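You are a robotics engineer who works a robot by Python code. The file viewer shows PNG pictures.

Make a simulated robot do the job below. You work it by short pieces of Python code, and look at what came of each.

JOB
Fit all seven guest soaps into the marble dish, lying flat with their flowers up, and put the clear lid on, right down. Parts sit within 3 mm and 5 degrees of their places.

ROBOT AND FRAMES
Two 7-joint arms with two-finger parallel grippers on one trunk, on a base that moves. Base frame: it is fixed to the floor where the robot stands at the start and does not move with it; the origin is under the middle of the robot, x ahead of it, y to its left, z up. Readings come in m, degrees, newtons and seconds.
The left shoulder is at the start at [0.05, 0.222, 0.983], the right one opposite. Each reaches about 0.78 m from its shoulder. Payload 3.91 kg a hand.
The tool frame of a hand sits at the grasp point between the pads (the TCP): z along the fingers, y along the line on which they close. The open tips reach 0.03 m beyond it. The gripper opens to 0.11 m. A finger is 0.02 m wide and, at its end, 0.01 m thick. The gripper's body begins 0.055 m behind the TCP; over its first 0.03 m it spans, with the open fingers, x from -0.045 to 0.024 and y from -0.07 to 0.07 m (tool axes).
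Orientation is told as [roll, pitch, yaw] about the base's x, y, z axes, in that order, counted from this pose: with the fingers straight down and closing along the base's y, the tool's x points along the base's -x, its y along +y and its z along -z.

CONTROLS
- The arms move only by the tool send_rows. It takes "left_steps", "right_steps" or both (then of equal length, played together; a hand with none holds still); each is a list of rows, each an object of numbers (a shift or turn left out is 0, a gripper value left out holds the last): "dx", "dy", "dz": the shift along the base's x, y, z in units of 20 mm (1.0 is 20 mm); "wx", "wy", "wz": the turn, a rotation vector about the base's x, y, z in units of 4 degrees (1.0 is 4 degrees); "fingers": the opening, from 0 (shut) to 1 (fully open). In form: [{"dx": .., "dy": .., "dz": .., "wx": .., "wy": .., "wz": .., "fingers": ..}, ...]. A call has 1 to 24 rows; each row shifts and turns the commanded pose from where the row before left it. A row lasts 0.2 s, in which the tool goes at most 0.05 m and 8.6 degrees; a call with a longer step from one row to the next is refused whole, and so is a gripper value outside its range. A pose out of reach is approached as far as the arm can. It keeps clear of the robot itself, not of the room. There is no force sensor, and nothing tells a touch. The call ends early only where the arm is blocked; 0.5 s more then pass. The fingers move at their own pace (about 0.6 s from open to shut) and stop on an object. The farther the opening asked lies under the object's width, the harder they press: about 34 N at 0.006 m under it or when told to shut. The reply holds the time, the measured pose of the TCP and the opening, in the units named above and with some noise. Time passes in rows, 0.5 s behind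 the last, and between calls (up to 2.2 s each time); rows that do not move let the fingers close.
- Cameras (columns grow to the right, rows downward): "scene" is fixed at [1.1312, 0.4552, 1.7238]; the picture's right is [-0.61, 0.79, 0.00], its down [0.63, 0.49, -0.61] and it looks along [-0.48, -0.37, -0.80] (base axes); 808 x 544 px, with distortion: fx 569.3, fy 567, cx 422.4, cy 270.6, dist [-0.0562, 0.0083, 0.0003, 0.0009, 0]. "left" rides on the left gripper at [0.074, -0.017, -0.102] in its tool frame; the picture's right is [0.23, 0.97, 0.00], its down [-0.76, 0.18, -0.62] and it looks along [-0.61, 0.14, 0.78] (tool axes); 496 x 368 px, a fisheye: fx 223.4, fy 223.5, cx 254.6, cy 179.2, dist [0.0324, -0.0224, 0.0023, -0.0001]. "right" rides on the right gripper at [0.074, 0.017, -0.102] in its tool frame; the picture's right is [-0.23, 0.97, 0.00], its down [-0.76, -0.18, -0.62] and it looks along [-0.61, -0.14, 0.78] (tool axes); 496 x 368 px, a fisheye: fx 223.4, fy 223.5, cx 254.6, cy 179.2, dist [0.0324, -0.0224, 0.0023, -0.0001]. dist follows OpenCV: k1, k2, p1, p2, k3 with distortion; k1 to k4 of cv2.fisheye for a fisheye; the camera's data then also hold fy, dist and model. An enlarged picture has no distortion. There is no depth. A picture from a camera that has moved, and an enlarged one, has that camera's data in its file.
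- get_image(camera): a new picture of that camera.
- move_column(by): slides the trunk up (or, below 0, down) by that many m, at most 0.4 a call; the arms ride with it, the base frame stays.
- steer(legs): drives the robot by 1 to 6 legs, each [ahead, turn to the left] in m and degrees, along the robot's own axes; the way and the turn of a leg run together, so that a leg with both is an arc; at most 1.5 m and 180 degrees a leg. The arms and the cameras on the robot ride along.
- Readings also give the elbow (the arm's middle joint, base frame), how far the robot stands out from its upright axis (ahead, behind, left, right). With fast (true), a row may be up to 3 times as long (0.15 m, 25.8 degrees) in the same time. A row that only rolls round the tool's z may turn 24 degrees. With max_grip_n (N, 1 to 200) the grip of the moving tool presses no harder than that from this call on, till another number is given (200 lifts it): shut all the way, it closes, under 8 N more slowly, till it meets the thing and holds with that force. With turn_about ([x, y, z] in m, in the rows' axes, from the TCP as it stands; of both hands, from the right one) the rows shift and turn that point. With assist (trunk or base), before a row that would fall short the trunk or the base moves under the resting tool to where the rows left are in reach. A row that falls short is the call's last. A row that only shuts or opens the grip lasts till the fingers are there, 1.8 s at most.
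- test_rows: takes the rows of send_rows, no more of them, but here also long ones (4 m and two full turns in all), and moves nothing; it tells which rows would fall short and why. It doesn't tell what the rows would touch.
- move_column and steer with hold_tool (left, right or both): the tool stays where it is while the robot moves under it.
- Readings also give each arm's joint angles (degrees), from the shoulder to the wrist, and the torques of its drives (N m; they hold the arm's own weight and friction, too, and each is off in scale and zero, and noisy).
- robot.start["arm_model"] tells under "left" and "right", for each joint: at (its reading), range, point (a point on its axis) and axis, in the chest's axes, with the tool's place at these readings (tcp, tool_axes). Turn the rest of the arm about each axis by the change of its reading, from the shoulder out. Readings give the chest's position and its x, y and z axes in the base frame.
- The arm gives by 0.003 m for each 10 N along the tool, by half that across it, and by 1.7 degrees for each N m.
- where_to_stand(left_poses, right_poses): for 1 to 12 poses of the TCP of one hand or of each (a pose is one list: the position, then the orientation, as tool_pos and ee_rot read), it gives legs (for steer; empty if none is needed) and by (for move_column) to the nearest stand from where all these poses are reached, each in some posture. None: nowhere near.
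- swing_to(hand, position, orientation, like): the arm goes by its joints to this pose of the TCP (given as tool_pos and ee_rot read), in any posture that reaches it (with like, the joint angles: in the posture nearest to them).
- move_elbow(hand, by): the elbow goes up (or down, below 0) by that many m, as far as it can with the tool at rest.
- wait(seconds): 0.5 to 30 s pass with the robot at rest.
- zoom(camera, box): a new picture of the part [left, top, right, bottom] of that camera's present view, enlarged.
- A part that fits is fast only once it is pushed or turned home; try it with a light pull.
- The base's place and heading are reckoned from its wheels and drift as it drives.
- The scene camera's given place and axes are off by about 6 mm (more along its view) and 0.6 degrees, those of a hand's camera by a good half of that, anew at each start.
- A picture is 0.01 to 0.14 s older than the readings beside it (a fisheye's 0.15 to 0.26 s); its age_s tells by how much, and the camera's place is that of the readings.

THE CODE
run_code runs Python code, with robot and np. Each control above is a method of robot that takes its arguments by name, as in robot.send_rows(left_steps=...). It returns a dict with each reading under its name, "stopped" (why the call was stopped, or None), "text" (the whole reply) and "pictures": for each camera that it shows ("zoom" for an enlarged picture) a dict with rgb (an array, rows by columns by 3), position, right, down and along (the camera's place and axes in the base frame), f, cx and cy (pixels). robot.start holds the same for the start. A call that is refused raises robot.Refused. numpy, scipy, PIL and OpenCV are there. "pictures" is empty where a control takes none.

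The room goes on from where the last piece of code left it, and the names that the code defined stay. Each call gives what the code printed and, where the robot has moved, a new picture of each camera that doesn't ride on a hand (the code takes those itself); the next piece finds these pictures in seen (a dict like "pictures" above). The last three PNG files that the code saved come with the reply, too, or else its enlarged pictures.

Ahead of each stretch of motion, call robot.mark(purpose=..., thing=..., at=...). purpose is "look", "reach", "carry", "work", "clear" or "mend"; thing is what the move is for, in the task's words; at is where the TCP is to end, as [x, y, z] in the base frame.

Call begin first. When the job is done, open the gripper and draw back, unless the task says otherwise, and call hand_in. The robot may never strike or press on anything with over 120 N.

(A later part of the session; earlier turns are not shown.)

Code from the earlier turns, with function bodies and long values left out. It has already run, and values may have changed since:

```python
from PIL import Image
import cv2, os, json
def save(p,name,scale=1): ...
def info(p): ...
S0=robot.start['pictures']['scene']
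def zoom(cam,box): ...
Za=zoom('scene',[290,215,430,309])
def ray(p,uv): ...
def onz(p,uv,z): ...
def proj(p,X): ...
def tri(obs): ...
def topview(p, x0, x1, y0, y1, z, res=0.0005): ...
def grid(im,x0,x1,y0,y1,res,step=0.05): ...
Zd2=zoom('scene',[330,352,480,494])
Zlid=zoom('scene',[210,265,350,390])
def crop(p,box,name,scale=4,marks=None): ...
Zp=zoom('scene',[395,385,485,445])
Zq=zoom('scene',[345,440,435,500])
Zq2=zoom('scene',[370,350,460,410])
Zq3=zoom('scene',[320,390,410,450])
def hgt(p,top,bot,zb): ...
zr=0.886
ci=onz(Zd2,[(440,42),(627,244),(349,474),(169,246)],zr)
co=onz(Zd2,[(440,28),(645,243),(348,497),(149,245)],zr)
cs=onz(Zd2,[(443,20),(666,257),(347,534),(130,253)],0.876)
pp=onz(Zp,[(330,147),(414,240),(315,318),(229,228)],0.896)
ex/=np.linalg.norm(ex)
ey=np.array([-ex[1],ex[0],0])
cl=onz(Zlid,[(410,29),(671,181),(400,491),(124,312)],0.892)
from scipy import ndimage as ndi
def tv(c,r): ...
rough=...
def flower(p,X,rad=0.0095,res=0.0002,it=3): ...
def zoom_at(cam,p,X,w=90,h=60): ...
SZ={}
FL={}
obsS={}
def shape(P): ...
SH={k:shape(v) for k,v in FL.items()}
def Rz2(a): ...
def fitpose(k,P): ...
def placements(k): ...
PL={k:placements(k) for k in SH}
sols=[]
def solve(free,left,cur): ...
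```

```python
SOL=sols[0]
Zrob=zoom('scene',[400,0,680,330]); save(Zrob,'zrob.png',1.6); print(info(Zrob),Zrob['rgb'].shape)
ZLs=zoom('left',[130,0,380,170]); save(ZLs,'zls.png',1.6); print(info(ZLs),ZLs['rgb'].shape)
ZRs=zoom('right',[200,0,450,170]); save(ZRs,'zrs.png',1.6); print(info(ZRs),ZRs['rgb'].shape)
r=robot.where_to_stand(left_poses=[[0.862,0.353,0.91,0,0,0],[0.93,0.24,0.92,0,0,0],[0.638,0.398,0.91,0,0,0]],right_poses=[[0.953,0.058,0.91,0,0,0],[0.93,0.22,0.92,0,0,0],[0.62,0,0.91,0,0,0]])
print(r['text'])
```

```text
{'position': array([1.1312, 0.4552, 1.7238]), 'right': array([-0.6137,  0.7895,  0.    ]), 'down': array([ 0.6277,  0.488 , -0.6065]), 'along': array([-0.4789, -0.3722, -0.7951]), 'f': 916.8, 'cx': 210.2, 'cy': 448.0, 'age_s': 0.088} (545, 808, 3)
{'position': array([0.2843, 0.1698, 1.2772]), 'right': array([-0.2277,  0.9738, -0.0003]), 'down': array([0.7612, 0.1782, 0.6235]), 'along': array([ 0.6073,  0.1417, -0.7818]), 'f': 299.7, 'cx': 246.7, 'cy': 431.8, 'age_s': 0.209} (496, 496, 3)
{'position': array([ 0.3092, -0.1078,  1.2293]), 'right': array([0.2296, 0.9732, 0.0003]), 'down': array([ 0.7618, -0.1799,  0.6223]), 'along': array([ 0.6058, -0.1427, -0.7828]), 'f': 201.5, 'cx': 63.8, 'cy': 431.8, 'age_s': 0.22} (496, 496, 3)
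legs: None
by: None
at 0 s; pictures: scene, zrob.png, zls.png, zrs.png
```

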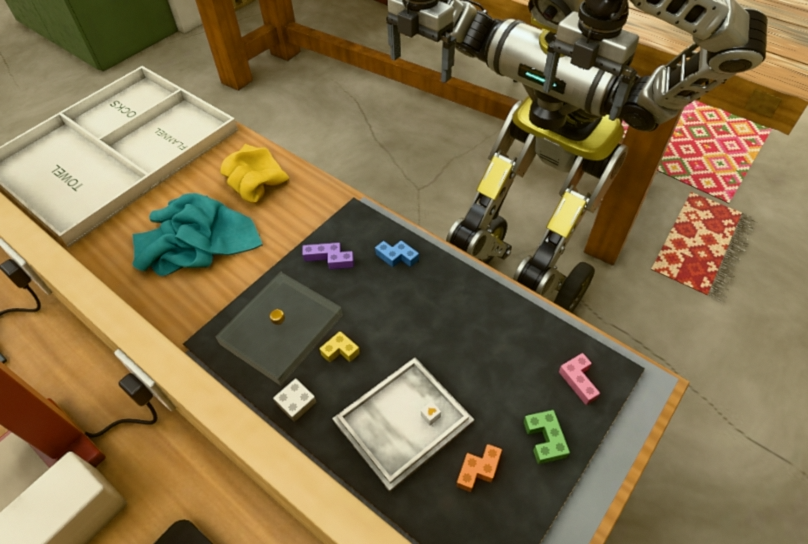

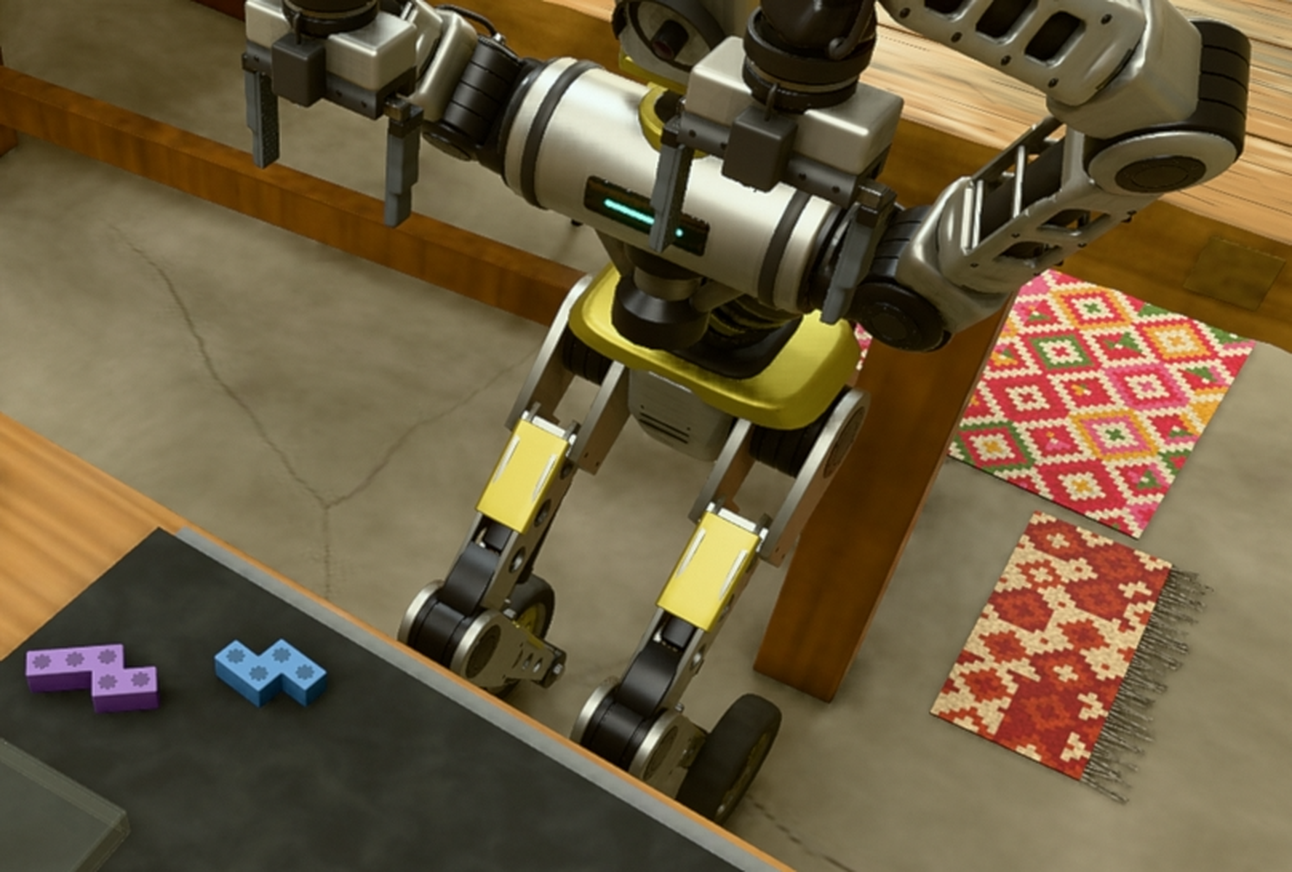

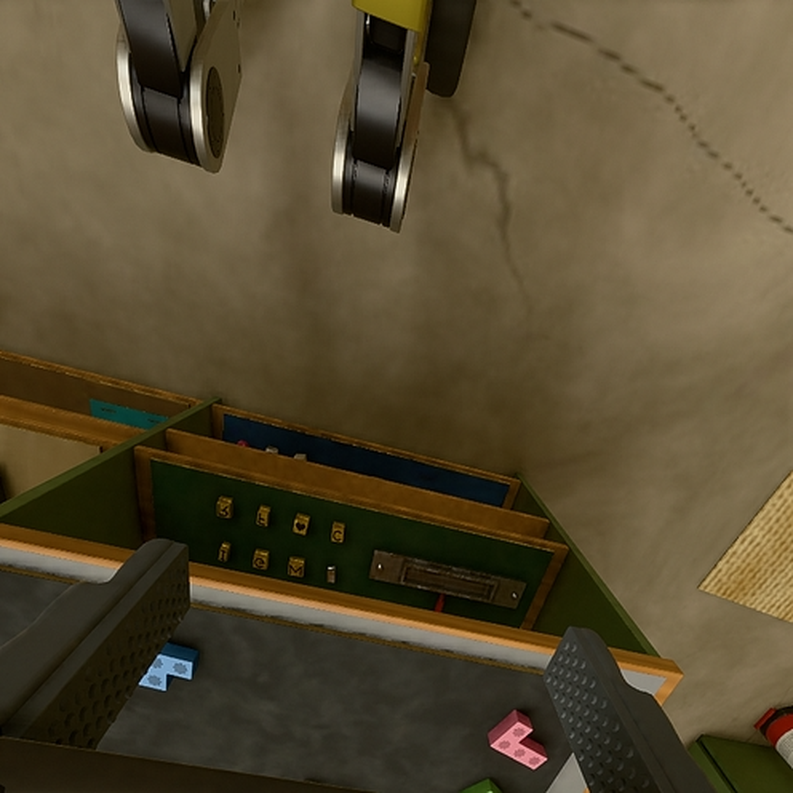

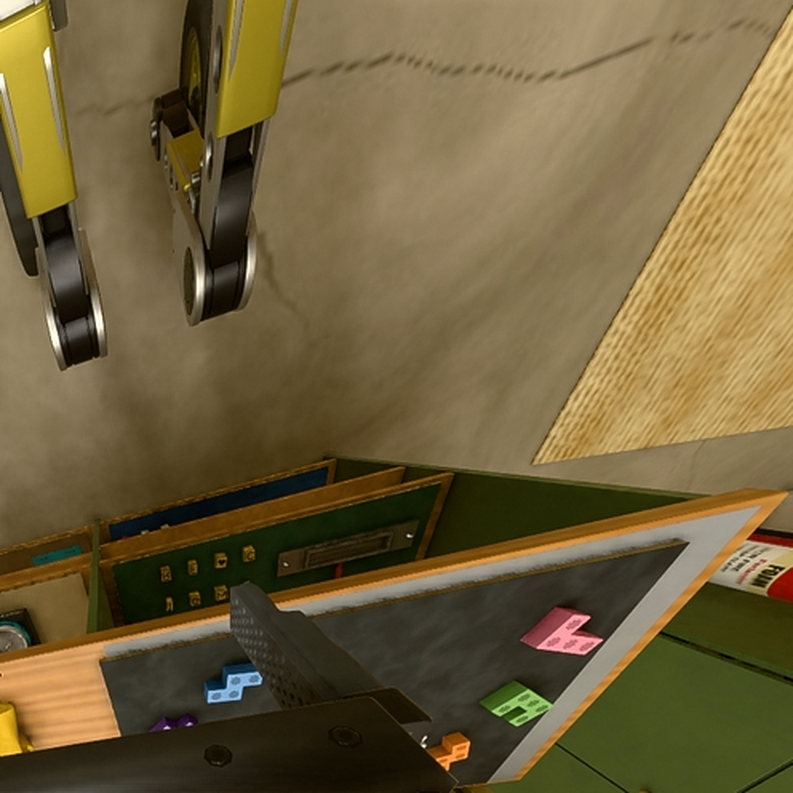

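```python
def t2(a,b): return tri([(ZLs,np.array(a)/1.6),(ZRs,np.array(b)/1.6)])
print('knee L',t2((368,226),(222,316)))
print('knee R',t2((168,160),(80,365)))
print('knee hub R inner',t2((213,110),(103,300)))
print('cab corner',t2((521,476),(330,458)))
print('cab mid',t2((217,398),(97,521)))
print('shelf2 corner',t2((549,520),(404,467)))
print('shelf3 corner',t2((569,548),(452,474)))
print('table corner',t2((683,675),(788,492)))
print('knee hub scene',tri([(Zrob,np.array((483,650))/1.6),(ZLs,np.array((213,110))/1.6)]))
print('table corner scene',onz(S0,[(689,381),(600,543),(240,124)],0.865))
for lp,rp in [([[0.862,0.353,0.91,0,0,0],[0.93,0.24,0.92,0,0,0],[0.638,0.398,0.91,0,0,0]],None),
              (None,[[0.953,0.058,0.91,0,0,0],[0.93,0.22,0.92,0,0,0],[0.62,0,0.91,0,0,0]]),
              ([[0.953,0.058,0.91,0,0,0]],None),([[0.87,0.215,0.92,0,0,0]],None),([[0.87,0.215,0.92,0,0,0]],[[0.87,0.215,0.92,0,0,0]])]:
    kw={}
    if lp: kw['left_poses']=lp
    if rp: kw['right_poses']=rp
    r=robot.where_to_stand(**kw); print(r['text'])
```

```text
knee L (array([0.2099, 0.1177, 0.4375]), [np.float64(0.002974663581640371), np.float64(0.002974663581640369)])
knee R (array([ 0.2104, -0.1229,  0.4428]), [np.float64(0.0014594327264269731), np.float64(0.0014594327264269285)])
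knee hub R inner (array([ 0.1564, -0.0676,  0.4585]), [np.float64(0.006191563728669361), np.float64(0.006191563728669405)])
cab corner (array([0.5192, 0.5358, 0.0558]), [np.float64(0.002447383246900996), np.float64(0.002447383246900918)])
cab mid (array([ 0.5217, -0.1745,  0.0571]), [np.float64(0.0005974215201608281), np.float64(0.0005974215201608953)])
shelf2 corner (array([0.5172, 0.5207, 0.376 ]), [np.float64(0.0028962275930549427), np.float64(0.0028962275930549753)])
shelf3 corner (array([0.5226, 0.5282, 0.4921]), [np.float64(0.0030831075126806296), np.float64(0.0030831075126806257)])
table corner (array([0.5123, 0.5445, 0.8582]), [np.float64(0.0038684941744241744), np.float64(0.0038684941744241753)])
knee hub scene (array([ 0.1553, -0.0835,  0.4072]), [np.float64(0.0023763257228157854), np.float64(0.0023763257228158648)])
table corner scene [[ 0.5245  0.5477  0.865 ]
 [ 0.8427  0.547   0.865 ]
 [ 0.5321 -0.5638  0.865 ]]
legs: [[0.0, 18.4], [0.2372, 0.0], [0.0, -78.4]]
by: 0.1
legs: [[0.0, 18.4], [0.2372, 0.0], [0.0, 71.6]]
by: 0.2
legs: [[0.225, 0.0], [0.0, -60.0]]
by: 0.1
legs: [[0.225, 0.0], [0.0, -60.0]]
by: 0.0
legs: None
by: None
at 0 s; pictures: scene
```

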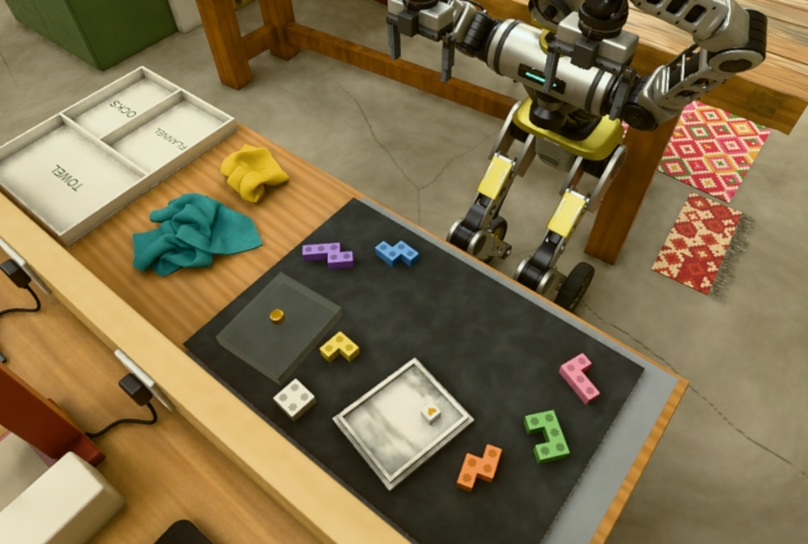

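```python
from scipy.optimize import least_squares
def show(p,cx,cy,z,ang,hx,hy,res,name=None,lines=None):
    # top view in a turned frame: up=+local x, left=+local y
    xs=np.arange(hx,-hx,-res); ys=np.arange(hy,-hy,-res)
    X,Y=np.meshgrid(xs,ys,indexing='ij')
    q=np.c_[X.ravel(),Y.ravel()]@Rz2(np.radians(ang)).T+[cx,cy]
    uv=proj(p,np.c_[q,np.full(len(q),z)]).astype(np.float32).reshape(X.shape+(2,))
    im=cv2.remap(np.ascontiguousarray(p['rgb']),uv[...,0],uv[...,1],cv2.INTER_CUBIC)
    if lines is not None:
        im=im.copy()
        for a,b in lines:
            f=lambda w:(int(round((hy-w[1])/res*16)),int(round((hx-w[0])/res*16)))
            cv2.line(im,f(a),f(b),(255,0,0),1,cv2.LINE_AA,4)
    if name: Image.fromarray(im).save(name)
    return im,xs,ys
c,a,_=fitpose('white',FL['white'])
im,xs,ys=show(SZ['white'],c[0],c[1],0.888,a+90,0.04,0.04,0.0001,'w.png')
g=im.astype(float).mean(2)
px=g[:,370:430].mean(1); py=g[370:430].mean(0)
for nm,pr,co_ in (('x',px,xs),('y',py,ys)):
    for s in (1,-1):
        idx=np.where((s*co_>0.0205)&(s*co_<0.0255))[0][::2]
        print(nm,[(round(co_[i]*1000,1),int(pr[i])) for i in idx])
im,xs,ys=show(Zd2,0.8706,0.2147,0.8875,-12.2,0.095,0.085,0.0002,'d.png')
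Zback=zoom('scene',[150,320,420,544]); save(Zback,'zback.png')
```

```text
x [(np.float64(25.5), 50), (np.float64(25.3), 51), (np.float64(25.1), 53), (np.float64(24.9), 55), (np.float64(24.7), 56), (np.float64(24.5), 58), (np.float64(24.3), 61), (np.float64(24.1), 63), (np.float64(23.9), 68), (np.float64(23.7), 89), (np.float64(23.5), 132), (np.float64(23.3), 165), (np.float64(23.1), 171), (np.float64(22.9), 177), (np.float64(22.7), 192), (np.float64(22.5), 203), (np.float64(22.3), 208), (np.float64(22.1), 209), (np.float64(21.9), 210), (np.float64(21.7), 211), (np.float64(21.5), 211), (np.float64(21.3), 211), (np.float64(21.1), 211), (np.float64(20.9), 212), (np.float64(20.7), 211)]
x [(np.float64(-20.5), 217), (np.float64(-20.7), 217), (np.float64(-20.9), 217), (np.float64(-21.1), 216), (np.float64(-21.3), 217), (np.float64(-21.5), 217), (np.float64(-21.7), 217), (np.float64(-21.9), 217), (np.float64(-22.1), 217), (np.float64(-22.3), 218), (np.float64(-22.5), 215), (np.float64(-22.7), 204), (np.float64(-22.9), 202), (np.float64(-23.1), 190), (np.float64(-23.3), 116), (np.float64(-23.5), 35), (np.float64(-23.7), 17), (np.float64(-23.9), 24), (np.float64(-24.1), 24), (np.float64(-24.3), 24), (np.float64(-24.5), 25), (np.float64(-24.7), 25), (np.float64(-24.9), 25), (np.float64(-25.1), 26), (np.float64(-25.3), 26)]
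y [(np.float64(25.5), 64), (np.float64(25.3), 65), (np.float64(25.1), 65), (np.float64(24.9), 63), (np.float64(24.7), 64), (np.float64(24.5), 63), (np.float64(24.3), 66), (np.float64(24.1), 85), (np.float64(23.9), 120), (np.float64(23.7), 152), (np.float64(23.5), 169), (np.float64(23.3), 170), (np.float64(23.1), 174), (np.float64(22.9), 187), (np.float64(22.7), 201), (np.float64(22.5), 210), (np.float64(22.3), 214), (np.float64(22.1), 215), (np.float64(21.9), 215), (np.float64(21.7), 215), (np.float64(21.5), 214), (np.float64(21.3), 214), (np.float64(21.1), 215), (np.float64(20.9), 214), (np.float64(20.7), 215)]
y [(np.float64(-20.5), 214), (np.float64(-20.7), 214), (np.float64(-20.9), 214), (np.float64(-21.1), 214), (np.float64(-21.3), 214), (np.float64(-21.5), 214), (np.float64(-21.7), 213), (np.float64(-21.9), 213), (np.float64(-22.1), 214), (np.float64(-22.3), 214), (np.float64(-22.5), 219), (np.float64(-22.7), 216), (np.float64(-22.9), 168), (np.float64(-23.1), 84), (np.float64(-23.3), 27), (np.float64(-23.5), 23), (np.float64(-23.7), 28), (np.float64(-23.9), 28), (np.float64(-24.1), 27), (np.float64(-24.3), 27), (np.float64(-24.5), 27), (np.float64(-24.7), 27), (np.float64(-24.9), 27), (np.float64(-25.1), 27), (np.float64(-25.3), 27)]
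at 0 s; pictures: w.png, d.png, zback.png
```

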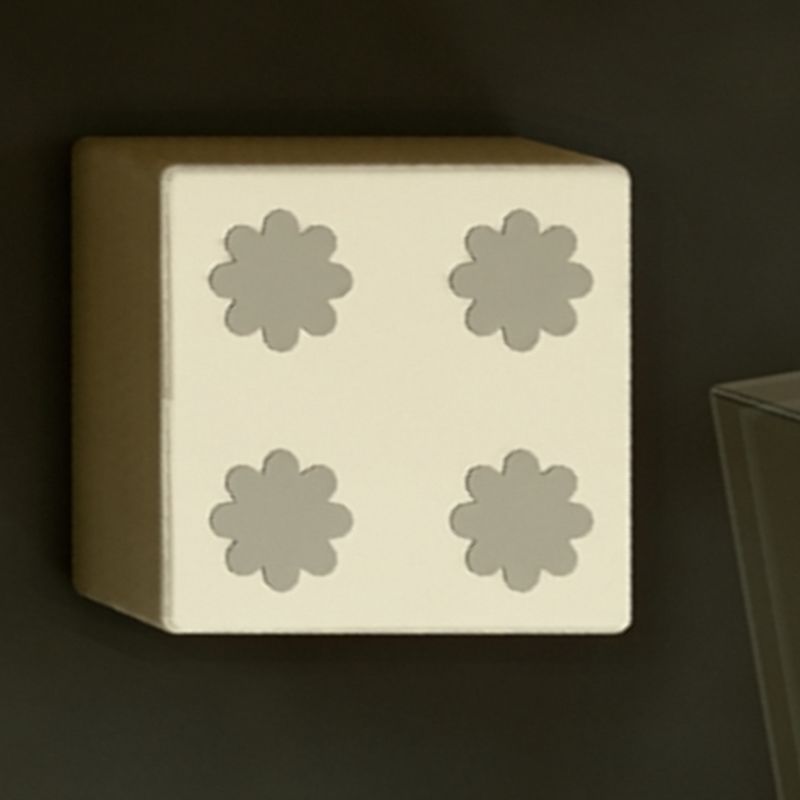

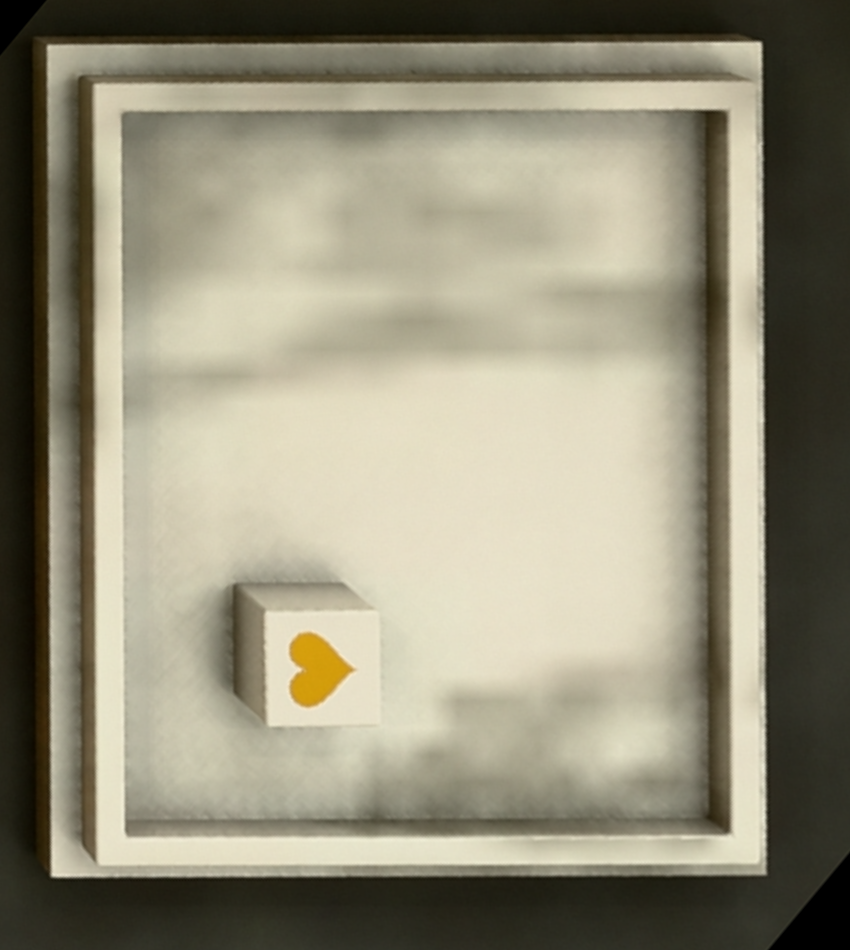

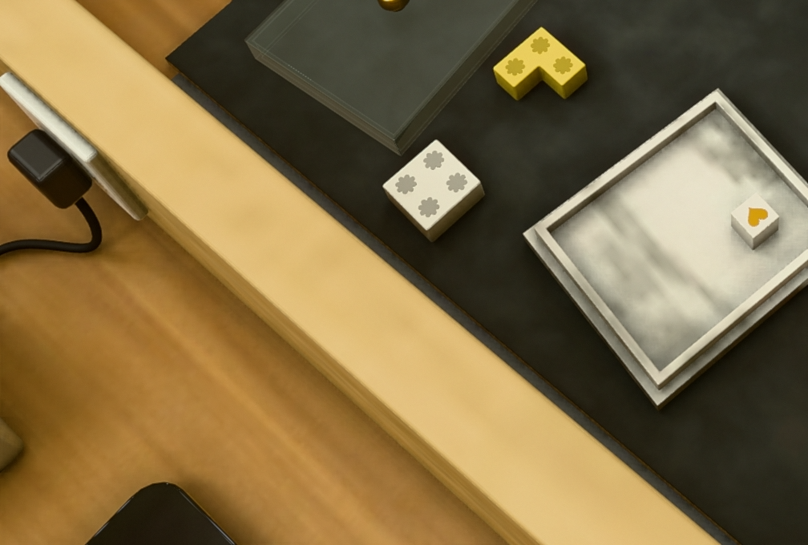

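```python
from scipy.spatial.transform import Rotation as Rot
AM=robot.start['arm_model']
R_DOWN=np.diag([-1.,1,-1])
def Rtool(rpy): return Rot.from_euler('xyz',rpy,degrees=True).as_matrix()@R_DOWN
def fk(q,hand='left'):
    m=AM[hand]; R=np.eye(3); t=np.zeros(3); el=None
    for i in range(7):
        Ri=Rot.from_rotvec(np.array(m['axis'][i])/np.linalg.norm(m['axis'][i])*np.radians(q[i]-m['at'][i])).as_matrix(); p=np.array(m['point'][i])
        if i==3: el=R@p+t
        t=R@(p-Ri@p)+t; R=R@Ri
    return R@np.array(m['tcp'])+t, R@np.array(m['tool_axes']).T, el
RNG=np.array(AM['left']['range'])
def ik(pos,yaw,stand,q0,w=1e-4):
    x,y,h,z=stand; Rb=Rot.from_euler('z',h,degrees=True).as_matrix()
    pc=Rb.T@(np.array(pos)-[x,y,z]); Rc=Rb.T@Rtool([0,0,yaw])
    def f(q):
        p,R,e=fk(q); return np.r_[(p-pc)*10,Rot.from_matrix(R@Rc.T).as_rotvec(),w*np.radians(q-q0)]
    s=least_squares(f,np.clip(q0,RNG[:,0]+1,RNG[:,1]-1),bounds=(RNG[:,0],RNG[:,1]),x_scale=50,max_nfev=60)
    return s.x,np.linalg.norm(s.fun[:6]),Rb@fk(s.x)[2]+[x,y,z]
DC=np.array([0.8706,0.2147]);DA=-12.0
def cell(i,j): return DC+Rz2(np.radians(DA))@np.array([(i-2.5)*0.024,(j-2)*0.024])
for k in SOL: print(k,SOL[k][1],SOL[k][2].tolist(), 'rot',(DA+90*SOL[k][1]-fitpose(k,FL[k])[1]+180)%360-180)
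print(onz(Zback,[(70,0),(745,544)],0.868),onz(Zback,[(70,0),(745,544)],1.0))
print(onz(Zback,[(166,62),(178,74),(600,425)],0.867))
q0=np.array(AM['left']['at'])
pts={'pink':(0.645,0.40,-111),'green':(0.755,0.408,-40),'orange':(0.862,0.353,17),'yellow':(0.842,0.042,-95),'white':(0.953,0.058,-5),'blue':(0.619,-0.005,-95),'purple':(0.696,-0.096,-46),'lid':(0.87,-0.06,5),'dishfar':(0.92,0.24,-12),'dishB':(0.917,0.205,-102),'dishP':(0.866,0.252,-192)}
for stand in [(0.235,0,-45,1.083),(0.235,0,-45,1.15),(0.225,0,-60,1.083)]:
    print(stand)
    for k,(x,y,a) in pts.items():
        qs=q0.copy(); qs[6]=0
        best=None
        for q7 in (-120,0,120):
            qs[6]=q7
            q,e,el=ik([x,y,0.91],a,stand,qs)
            if best is None or e<best[1]-1e-4: best=(q,e,el)
        print(' ',k,best[0].round(0),round(best[1],4),best[2].round(2))
```

```text
white 0 [[0, 1], [1, 1], [1, 0], [0, 0]] rot 82.9219117987655
yellow 3 [[0, 3], [0, 2], [1, 2]] rot -7.080709172024626
purple 2 [[3, 3], [2, 3], [2, 4], [1, 4], [0, 4]] rot -145.56852340412627
green 2 [[3, 2], [2, 2], [2, 1], [2, 0], [3, 0]] rot 27.667936784481498
orange 0 [[3, 1], [4, 1], [4, 0], [5, 0]] rot 151.07515238870144
pink 0 [[3, 4], [4, 4], [5, 4], [5, 3]] rot 99.29116697479526
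blue 1 [[5, 1], [5, 2], [4, 2], [4, 3]] rot 173.3868906921793
[[ 1.0114 -0.274   0.868 ]
 [ 0.9959  0.3573  0.868 ]] [[ 1.0299 -0.1615  1.    ]
 [ 1.0167  0.3724  1.    ]]
[[ 1.0005 -0.1738  0.867 ]
 [ 1.0014 -0.1588  0.867 ]
 [ 0.9975  0.2458  0.867 ]]
(0.235, 0, -45, 1.083)
  pink [ 110.  147.  -85.  110.   80. -115. -105.] 0.1013 [0.39 0.41 1.  ]
  green [ 94. 131. -87.  92.  88. -96. -34.] 0.0 [0.47 0.42 1.07]
  orange [   3.  124.  -60.   74.  -32.   59. -172.] 0.0 [0.61 0.3  1.23]
  yellow [ 121.   80. -123.   96.   95.  -88.  -35.] 0.0 [0.68 0.28 1.11]
  white [ 110.   65. -119.   59.  -77.   85. -149.] 0.0 [0.71 0.21 1.12]
  blue [ 130.   78. -128.  142.   96.  -85.   11.] 0.0 [0.68 0.28 1.12]
  purple [ 123.   57. -127.  116.  102.  -76.   50.] 0.0 [0.71 0.18 1.17]
  lid [ 127.   50. -147.   79.  -61.   70. -118.] 0.0 [0.7  0.16 1.19]
  dishfar [   6.  101.  -19.   68.  -75.   82. -172.] 0.0 [0.64 0.32 1.13]
  dishB [ 135.   90. -131.   72.   89.  -93.  -75.] 0.0 [0.65 0.32 1.08]
  dishP [ 131.  105. -116.   85.   78. -104. -166.] 0.0 [0.6  0.36 1.04]
(0.235, 0, -45, 1.15)
  pink [  59.  146. -103.  113.  105.  -53. -107.] 0.0 [0.41 0.4  1.27]
  green [  99.  132. -100.   91.   84.  -87.  -35.] 0.0 [0.47 0.42 1.12]
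  orange [  -2.  116.  -60.   73.  -33.   51. -172.] 0.0 [0.63 0.31 1.27]
  yellow [ 117.   78. -131.   95.   94.  -75.  -35.] 0.0 [0.68 0.27 1.17]
  white [ 101.   64. -120.   58.  -75.   75. -150.] 0.0 [0.71 0.2  1.17]
  blue [ 117.   76. -132.  141.   82.  -75.   13.] 0.0 [0.69 0.26 1.18]
  purple [ 110.   57. -125.  115.   93.  -69.   53.] 0.0 [0.72 0.17 1.2 ]
  lid [ 118.   50. -147.   78.  -62.   62. -118.] 0.0 [0.71 0.15 1.23]
  dishfar [  76.   91.  -86.   68.  -86.   80. -171.] 0.0 [0.65 0.32 1.15]
  dishB [ 121.   89. -132.   71.   94.  -80.  -75.] 0.0 [0.65 0.32 1.15]
  dishP [ 121.  105. -121.   85.   82.  -89. -166.] 0.0 [0.6  0.36 1.11]
(0.225, 0, -60, 1.083)
  pink [   4.  140. -127.  105.   29.   43.  -12.] 0.0 [0.6  0.19 1.3 ]
  green [ -32.  121. -115.   84. -122.  -67. -123.] 0.0 [0.7  0.14 1.2 ]
  orange [  46.  128.  -93.   68.  -48.   67. -172.] 0.0 [0.6 0.3 1.2]
  yellow [ 133.  109. -117.  102.   80. -106.  -40.] 0.0 [0.67 0.26 1.02]
  white [ -26.  127.  -34.   67.  -24.   60. -171.] 0.0 [0.7  0.11 1.23]
  blue [ 57. 111. -58. 144. 103. -83.   0.] 0.1285 [0.65 0.27 1.14]
  purple [ 137.   88. -135.  126.   93.  -91.   51.] 0.0 [0.71 0.19 1.09]
  lid [ 129.   86. -128.   89.   92.  -91.   67.] 0.0 [0.72 0.18 1.1 ]
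  dishfar [ 118.  113.  -96.   68.   72. -104.    1.] 0.0 [0.64 0.28 1.03]
  dishB [ 124.  113. -100.   73.   71. -106.  -83.] 0.0 [0.65 0.28 1.03]
  dishP [  89.  125.  -87.   84.   90.  -93. -172.] 0.01 [0.59 0.33 1.09]
at 0 s; pictures: none, as the robot has not moved
```

```python
Zw=zoom('left',[0,170,90,300]); save(Zw,'zw.png',1.6); print(info(Zw))
Zw2=zoom('right',[0,190,110,320]); save(Zw2,'zw2.png',1.6); print(info(Zw2))
for stand in [(0.245,0,-35,1.133)]:
    print(stand)
    for k,(x,y,a) in pts.items():
        qs=np.array([110,85,-110,80,90,-80,0.])
        q,e,el=ik([x,y,0.91],a,stand,qs)
        print(' ',k,q.round(0),round(e,4),el.round(2))
```

```text
{'position': array([0.2843, 0.1698, 1.2772]), 'right': array([-0.2277,  0.9738, -0.0003]), 'down': array([0.7612, 0.1782, 0.6235]), 'along': array([ 0.6073,  0.1417, -0.7818]), 'f': 115.7, 'cx': 247.8, 'cy': 247.8, 'age_s': 0.209}
{'position': array([ 0.3092, -0.1078,  1.2293]), 'right': array([0.2296, 0.9732, 0.0003]), 'down': array([ 0.7618, -0.1799,  0.6223]), 'along': array([ 0.6058, -0.1427, -0.7828]), 'f': 237.5, 'cx': 509.1, 'cy': -13.4, 'age_s': 0.22}
(0.245, 0, -35, 1.133)
  pink [ 84. 138. -96. 117.  90. -80. -97.] 0.0 [0.37 0.45 1.15]
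  green [ 102.  119. -101.   94.   84.  -90.  -29.] 0.0 [0.47 0.45 1.1 ]
  orange [ 108.   95. -112.   74.   90.  -85.   31.] 0.0 [0.58 0.4  1.12]
  yellow [  98.   63. -107.   90.   94.  -80.  -35.] 0.0 [0.68 0.28 1.15]
  white [  96.   48. -112.   49.  105.  -80.   29.] 0.0 [0.71 0.2  1.15]
  blue [ 91.  63. -99. 135.  84. -84.  13.] 0.0 [0.69 0.27 1.13]
  purple [  93.   46. -100.  108.   90.  -82.   51.] 0.0 [0.71 0.19 1.14]
  lid [  94.   43. -104.   69.   97.  -81.   65.] 0.0 [0.71 0.18 1.14]
  dishfar [ 101.   76. -112.   65.   97.  -81.   11.] 0.0 [0.65 0.33 1.14]
  dishB [ 101.   73. -112.   68.   97.  -80.  -73.] 0.0 [0.66 0.32 1.15]
  dishP [ 106.   88. -113.   83.   91.  -83. -162.] 0.0 [0.61 0.38 1.13]
at 0 s; pictures: zw.png, zw2.png
```

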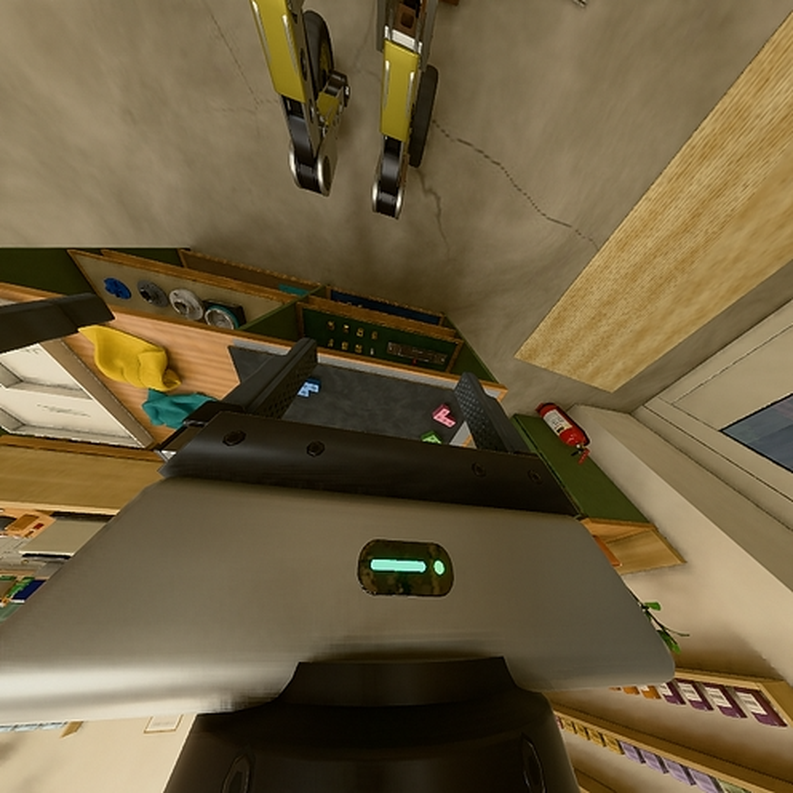

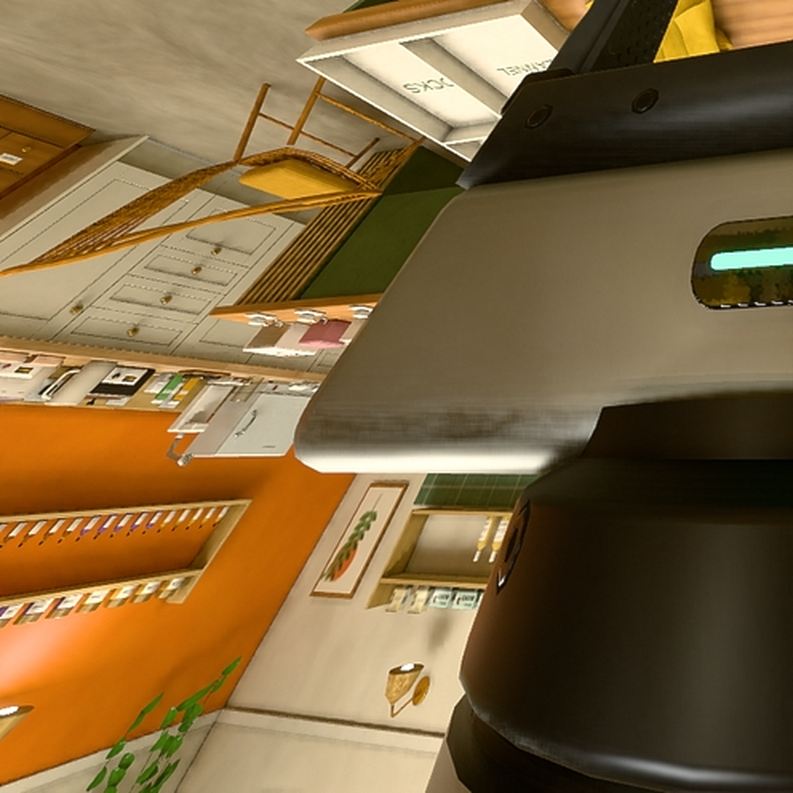

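```python
for uv in [(60,442),(60,452),(60,501),(60,512)]:
    d=ray(Zw,np.array(uv)/1.6)[0]; print(uv,[(Zw['position']+d*(x-Zw['position'][0])/d[0]).round(3) for x in (1.01,1.04)])
robot.mark(purpose='reach',thing='guest soaps',at=[0.358,0.187,1.176])
r=robot.move_column(by=0.15,hold_tool='left'); print(r['text'])
ZLs=zoom('left',[130,0,380,170]); save(ZLs,'zls.png',1.6)
ZRs=zoom('right',[200,0,450,170]); save(ZRs,'zrs.png',1.6)
```

```text
(60, 442) [array([ 1.01 , -0.782,  0.9  ]), array([ 1.04 , -0.821,  0.884])]
(60, 452) [array([ 1.01 , -0.745,  0.932]), array([ 1.04 , -0.783,  0.918])]
(60, 501) [array([ 1.01 , -0.594,  1.063]), array([ 1.04 , -0.626,  1.054])]
(60, 512) [array([ 1.01 , -0.566,  1.087]), array([ 1.04 , -0.596,  1.079])]
time_s: 2.7
left_tool_pos: [0.3586, 0.1877, 1.1755]
left_ee_rot: [0.0, -0.1, 0.2]
left_gripper_width: 0.1099
left_joint angles: [153.4, 40.1, -123.9, 104.7, 136.0, -92.6, 51.2]
left_joint torques: [8.19, -3.15, 4.09, -3.63, 0.18, -0.09, 0.08]
left_elbow: [0.1699, 0.4014, 1.3376]
right_tool_pos: [0.3831, -0.126, 1.2773]
right_ee_rot: [0.0, 0.0, -0.1]
right_gripper_width: 0.1102
right_joint angles: [137.0, 26.2, -92.7, 76.8, -50.6, 115.6, -121.1]
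right_joint torques: [12.69, -1.06, 5.46, -3.16, -0.03, 0.09, 0.0]
right_elbow: [0.2405, -0.336, 1.3351]
trunk travel left (down, up): [-0.375, 0.107]
robot x, y, heading: [-0.001, -0.0015, 0.2]
stands out: [0.43, 0.293, 0.474, 0.4]
chest position: [-0.0002, 0.0001, 1.1283]
chest axes: [[1.0, 0.0, -0.0001], [0.0, 1.0, -0.0001], [0.0001, 0.0001, 1.0]]
at 3 s; pictures: scene, zls.png, zrs.png
```

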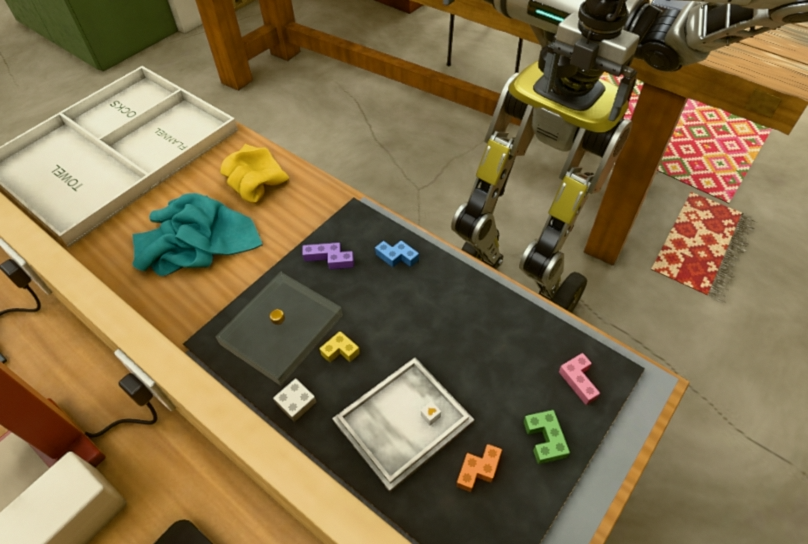

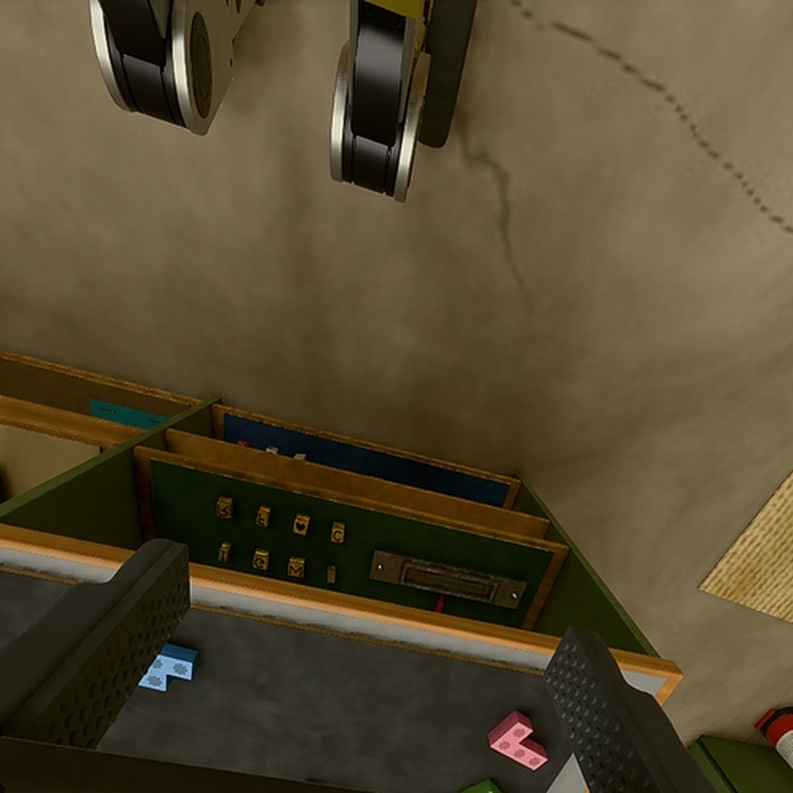

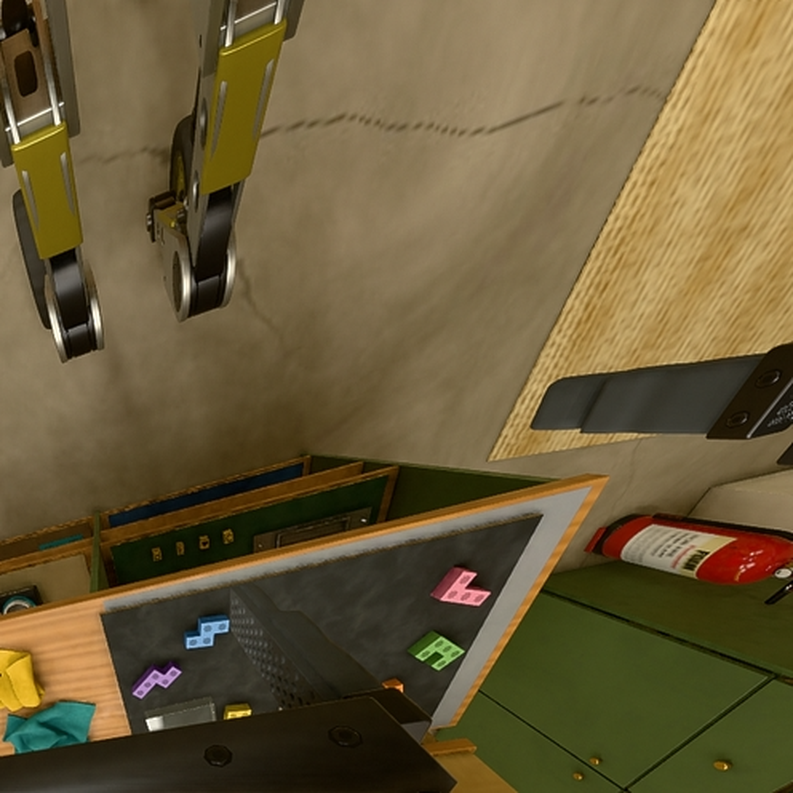

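```python
print('knee L',t2((368,193),(206,312)))
print('knee L outer',t2((402,201),(226,304)))
print('knee R',t2((160,122),(80,357)))
print('cab corner',t2((521,476),(306,456)))
print('wheel',onz(ZLs,np.array([(440,147),(470,20)])/1.6,0.11))
```

```text
knee L (array([0.186 , 0.1155, 0.4883]), [np.float64(0.004009204592243805), np.float64(0.004009204592243761)])
knee L outer (array([0.182 , 0.155 , 0.4745]), [np.float64(0.0035693519651403263), np.float64(0.003569351965140338)])
knee R (array([ 0.1832, -0.1244,  0.4593]), [np.float64(0.0022403246777879227), np.float64(0.0022403246777879296)])
cab corner (array([0.5177, 0.5342, 0.0624]), [np.float64(0.0013984918730949299), np.float64(0.001398491873095141)])
wheel [[ 0.0662  0.194   0.11  ]
 [-0.0644  0.2009  0.11  ]]
at 3 s; pictures: none, as the robot has not moved
```

```python
robot.mark(purpose='reach',thing='guest soaps',at=[0.64,-0.052,1.176])
r=robot.steer(legs=[[0.24,0],[0,-35]]); print(r['text'])
ST=r
L1=robot.get_image(camera='left')['pictures']['left']; save(L1,'l1.png',2);print(info(L1))
```

```text
time_s: 6.5
left_tool_pos: [0.6373, -0.0554, 1.1771]
left_ee_rot: [0.0, 0.0, -35.3]
left_gripper_width: 0.1099
left_joint angles: [153.3, 40.1, -123.8, 104.6, 136.1, -92.7, 51.2]
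left_joint torques: [8.09, -1.87, 3.95, -3.19, 0.02, -0.01, 0.08]
left_elbow: [0.6067, 0.2268, 1.3381]
right_tool_pos: [0.4772, -0.3258, 1.277]
right_ee_rot: [0.1, 0.1, -35.5]
right_gripper_width: 0.1102
right_joint angles: [136.9, 26.1, -92.7, 76.7, -50.6, 115.6, -121.0]
right_joint torques: [11.69, -0.47, 5.06, -3.21, -0.03, 0.0, 0.05]
right_elbow: [0.2365, -0.4122, 1.3327]
trunk travel left (down, up): [-0.372, 0.11]
robot x, y, heading: [0.2367, 0.0001, -35.6]
stands out: [0.43, 0.293, 0.473, 0.399]
chest position: [0.2369, -0.0006, 1.1309]
chest axes: [[0.8149, -0.5796, 0.0], [0.5796, 0.8149, 0.0002], [-0.0001, -0.0001, 1.0]]
{'position': array([ 0.5684, -0.026 ,  1.2778]), 'right': array([0.3778, 0.9259, 0.0001]), 'down': array([ 0.7237, -0.2954,  0.6236]), 'along': array([ 0.5774, -0.2356, -0.7817]), 'f': 223.4, 'cx': 254.6, 'cy': 179.2, 'fy': 223.5, 'dist': array([ 0.0324, -0.0224,  0.0023, -0.0001]), 'model': 'fisheye', 'age_s': 0.189}
at 6 s; pictures: scene, l1.png
```

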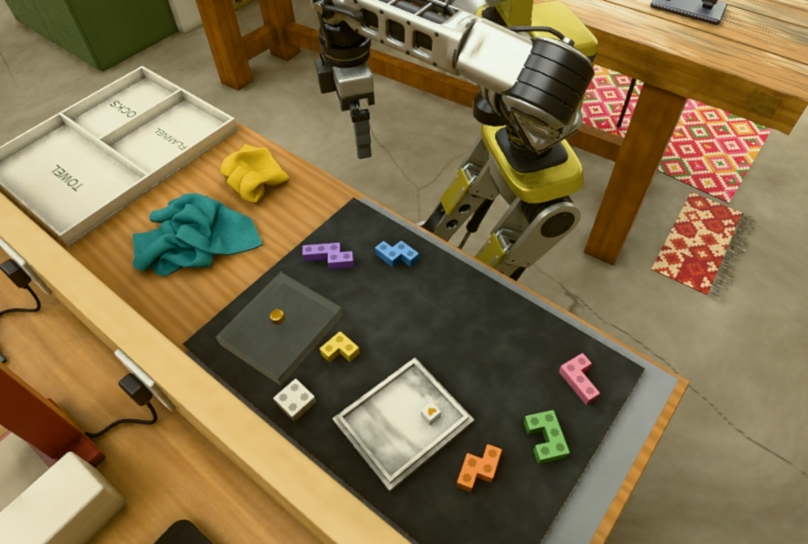

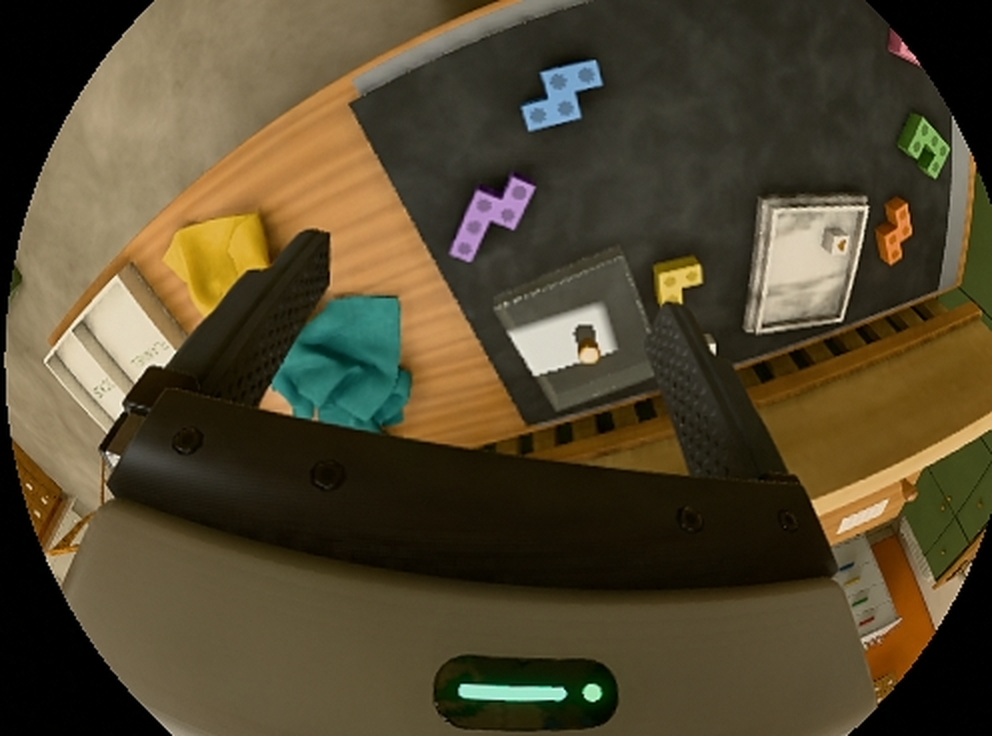

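```python
r=robot.get_image(camera='left'); print(r.keys()); print(r['text'])
for i in range(4):
    p=robot.get_image(camera='left')['pictures']['left']; print(p['position'],p['along'],p['right'])
def zoom_pts(cam,p,X,margin=8,minw=0):
    uv=proj(p,X); H,W=p['rgb'].shape[:2]
    l,t=uv.min(0)-margin; r_,b=uv.max(0)+margin
    c=np.array([(l+r_)/2,(t+b)/2]); w=max(r_-l,minw);h=max(b-t,minw)
    box=[int(max(0,c[0]-w/2)),int(max(0,c[1]-h/2)),int(min(W,c[0]+w/2+1)),int(min(H,c[1]+h/2+1))]
    return zoom(cam,box)
tiles=[]
for k in ['blue','purple','yellow','orange','green']:
    z=zoom_pts('left',L1,FL[k],16,60)
    a=z['rgb'].copy()
    for u,v in proj(z,FL[k]): cv2.circle(a,(int(u),int(v)),3,(255,0,0),-1)
    tiles.append(a); print(k,z['f'])
tiles.append(np.zeros_like(a))
Image.fromarray(np.vstack([np.hstack(tiles[:3]),np.hstack(tiles[3:])])).save('t.png')
```

```text
dict_keys(['stopped', 'text', 'taken', 'pictures'])
taken
[ 0.5684 -0.026   1.2778] [ 0.5774 -0.2356 -0.7817] [0.3778 0.9259 0.0001]
[ 0.5684 -0.026   1.2778] [ 0.5774 -0.2356 -0.7817] [0.3778 0.9259 0.0001]
[ 0.5684 -0.026   1.2778] [ 0.5774 -0.2356 -0.7817] [0.3778 0.9259 0.0001]
[ 0.5684 -0.026   1.2778] [ 0.5774 -0.2356 -0.7817] [0.3778 0.9259 0.0001]
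blue 1227.4
purple 1638.9
yellow 1501.5
orange 610.2
green 290.3
at 6 s; pictures: t.png
```

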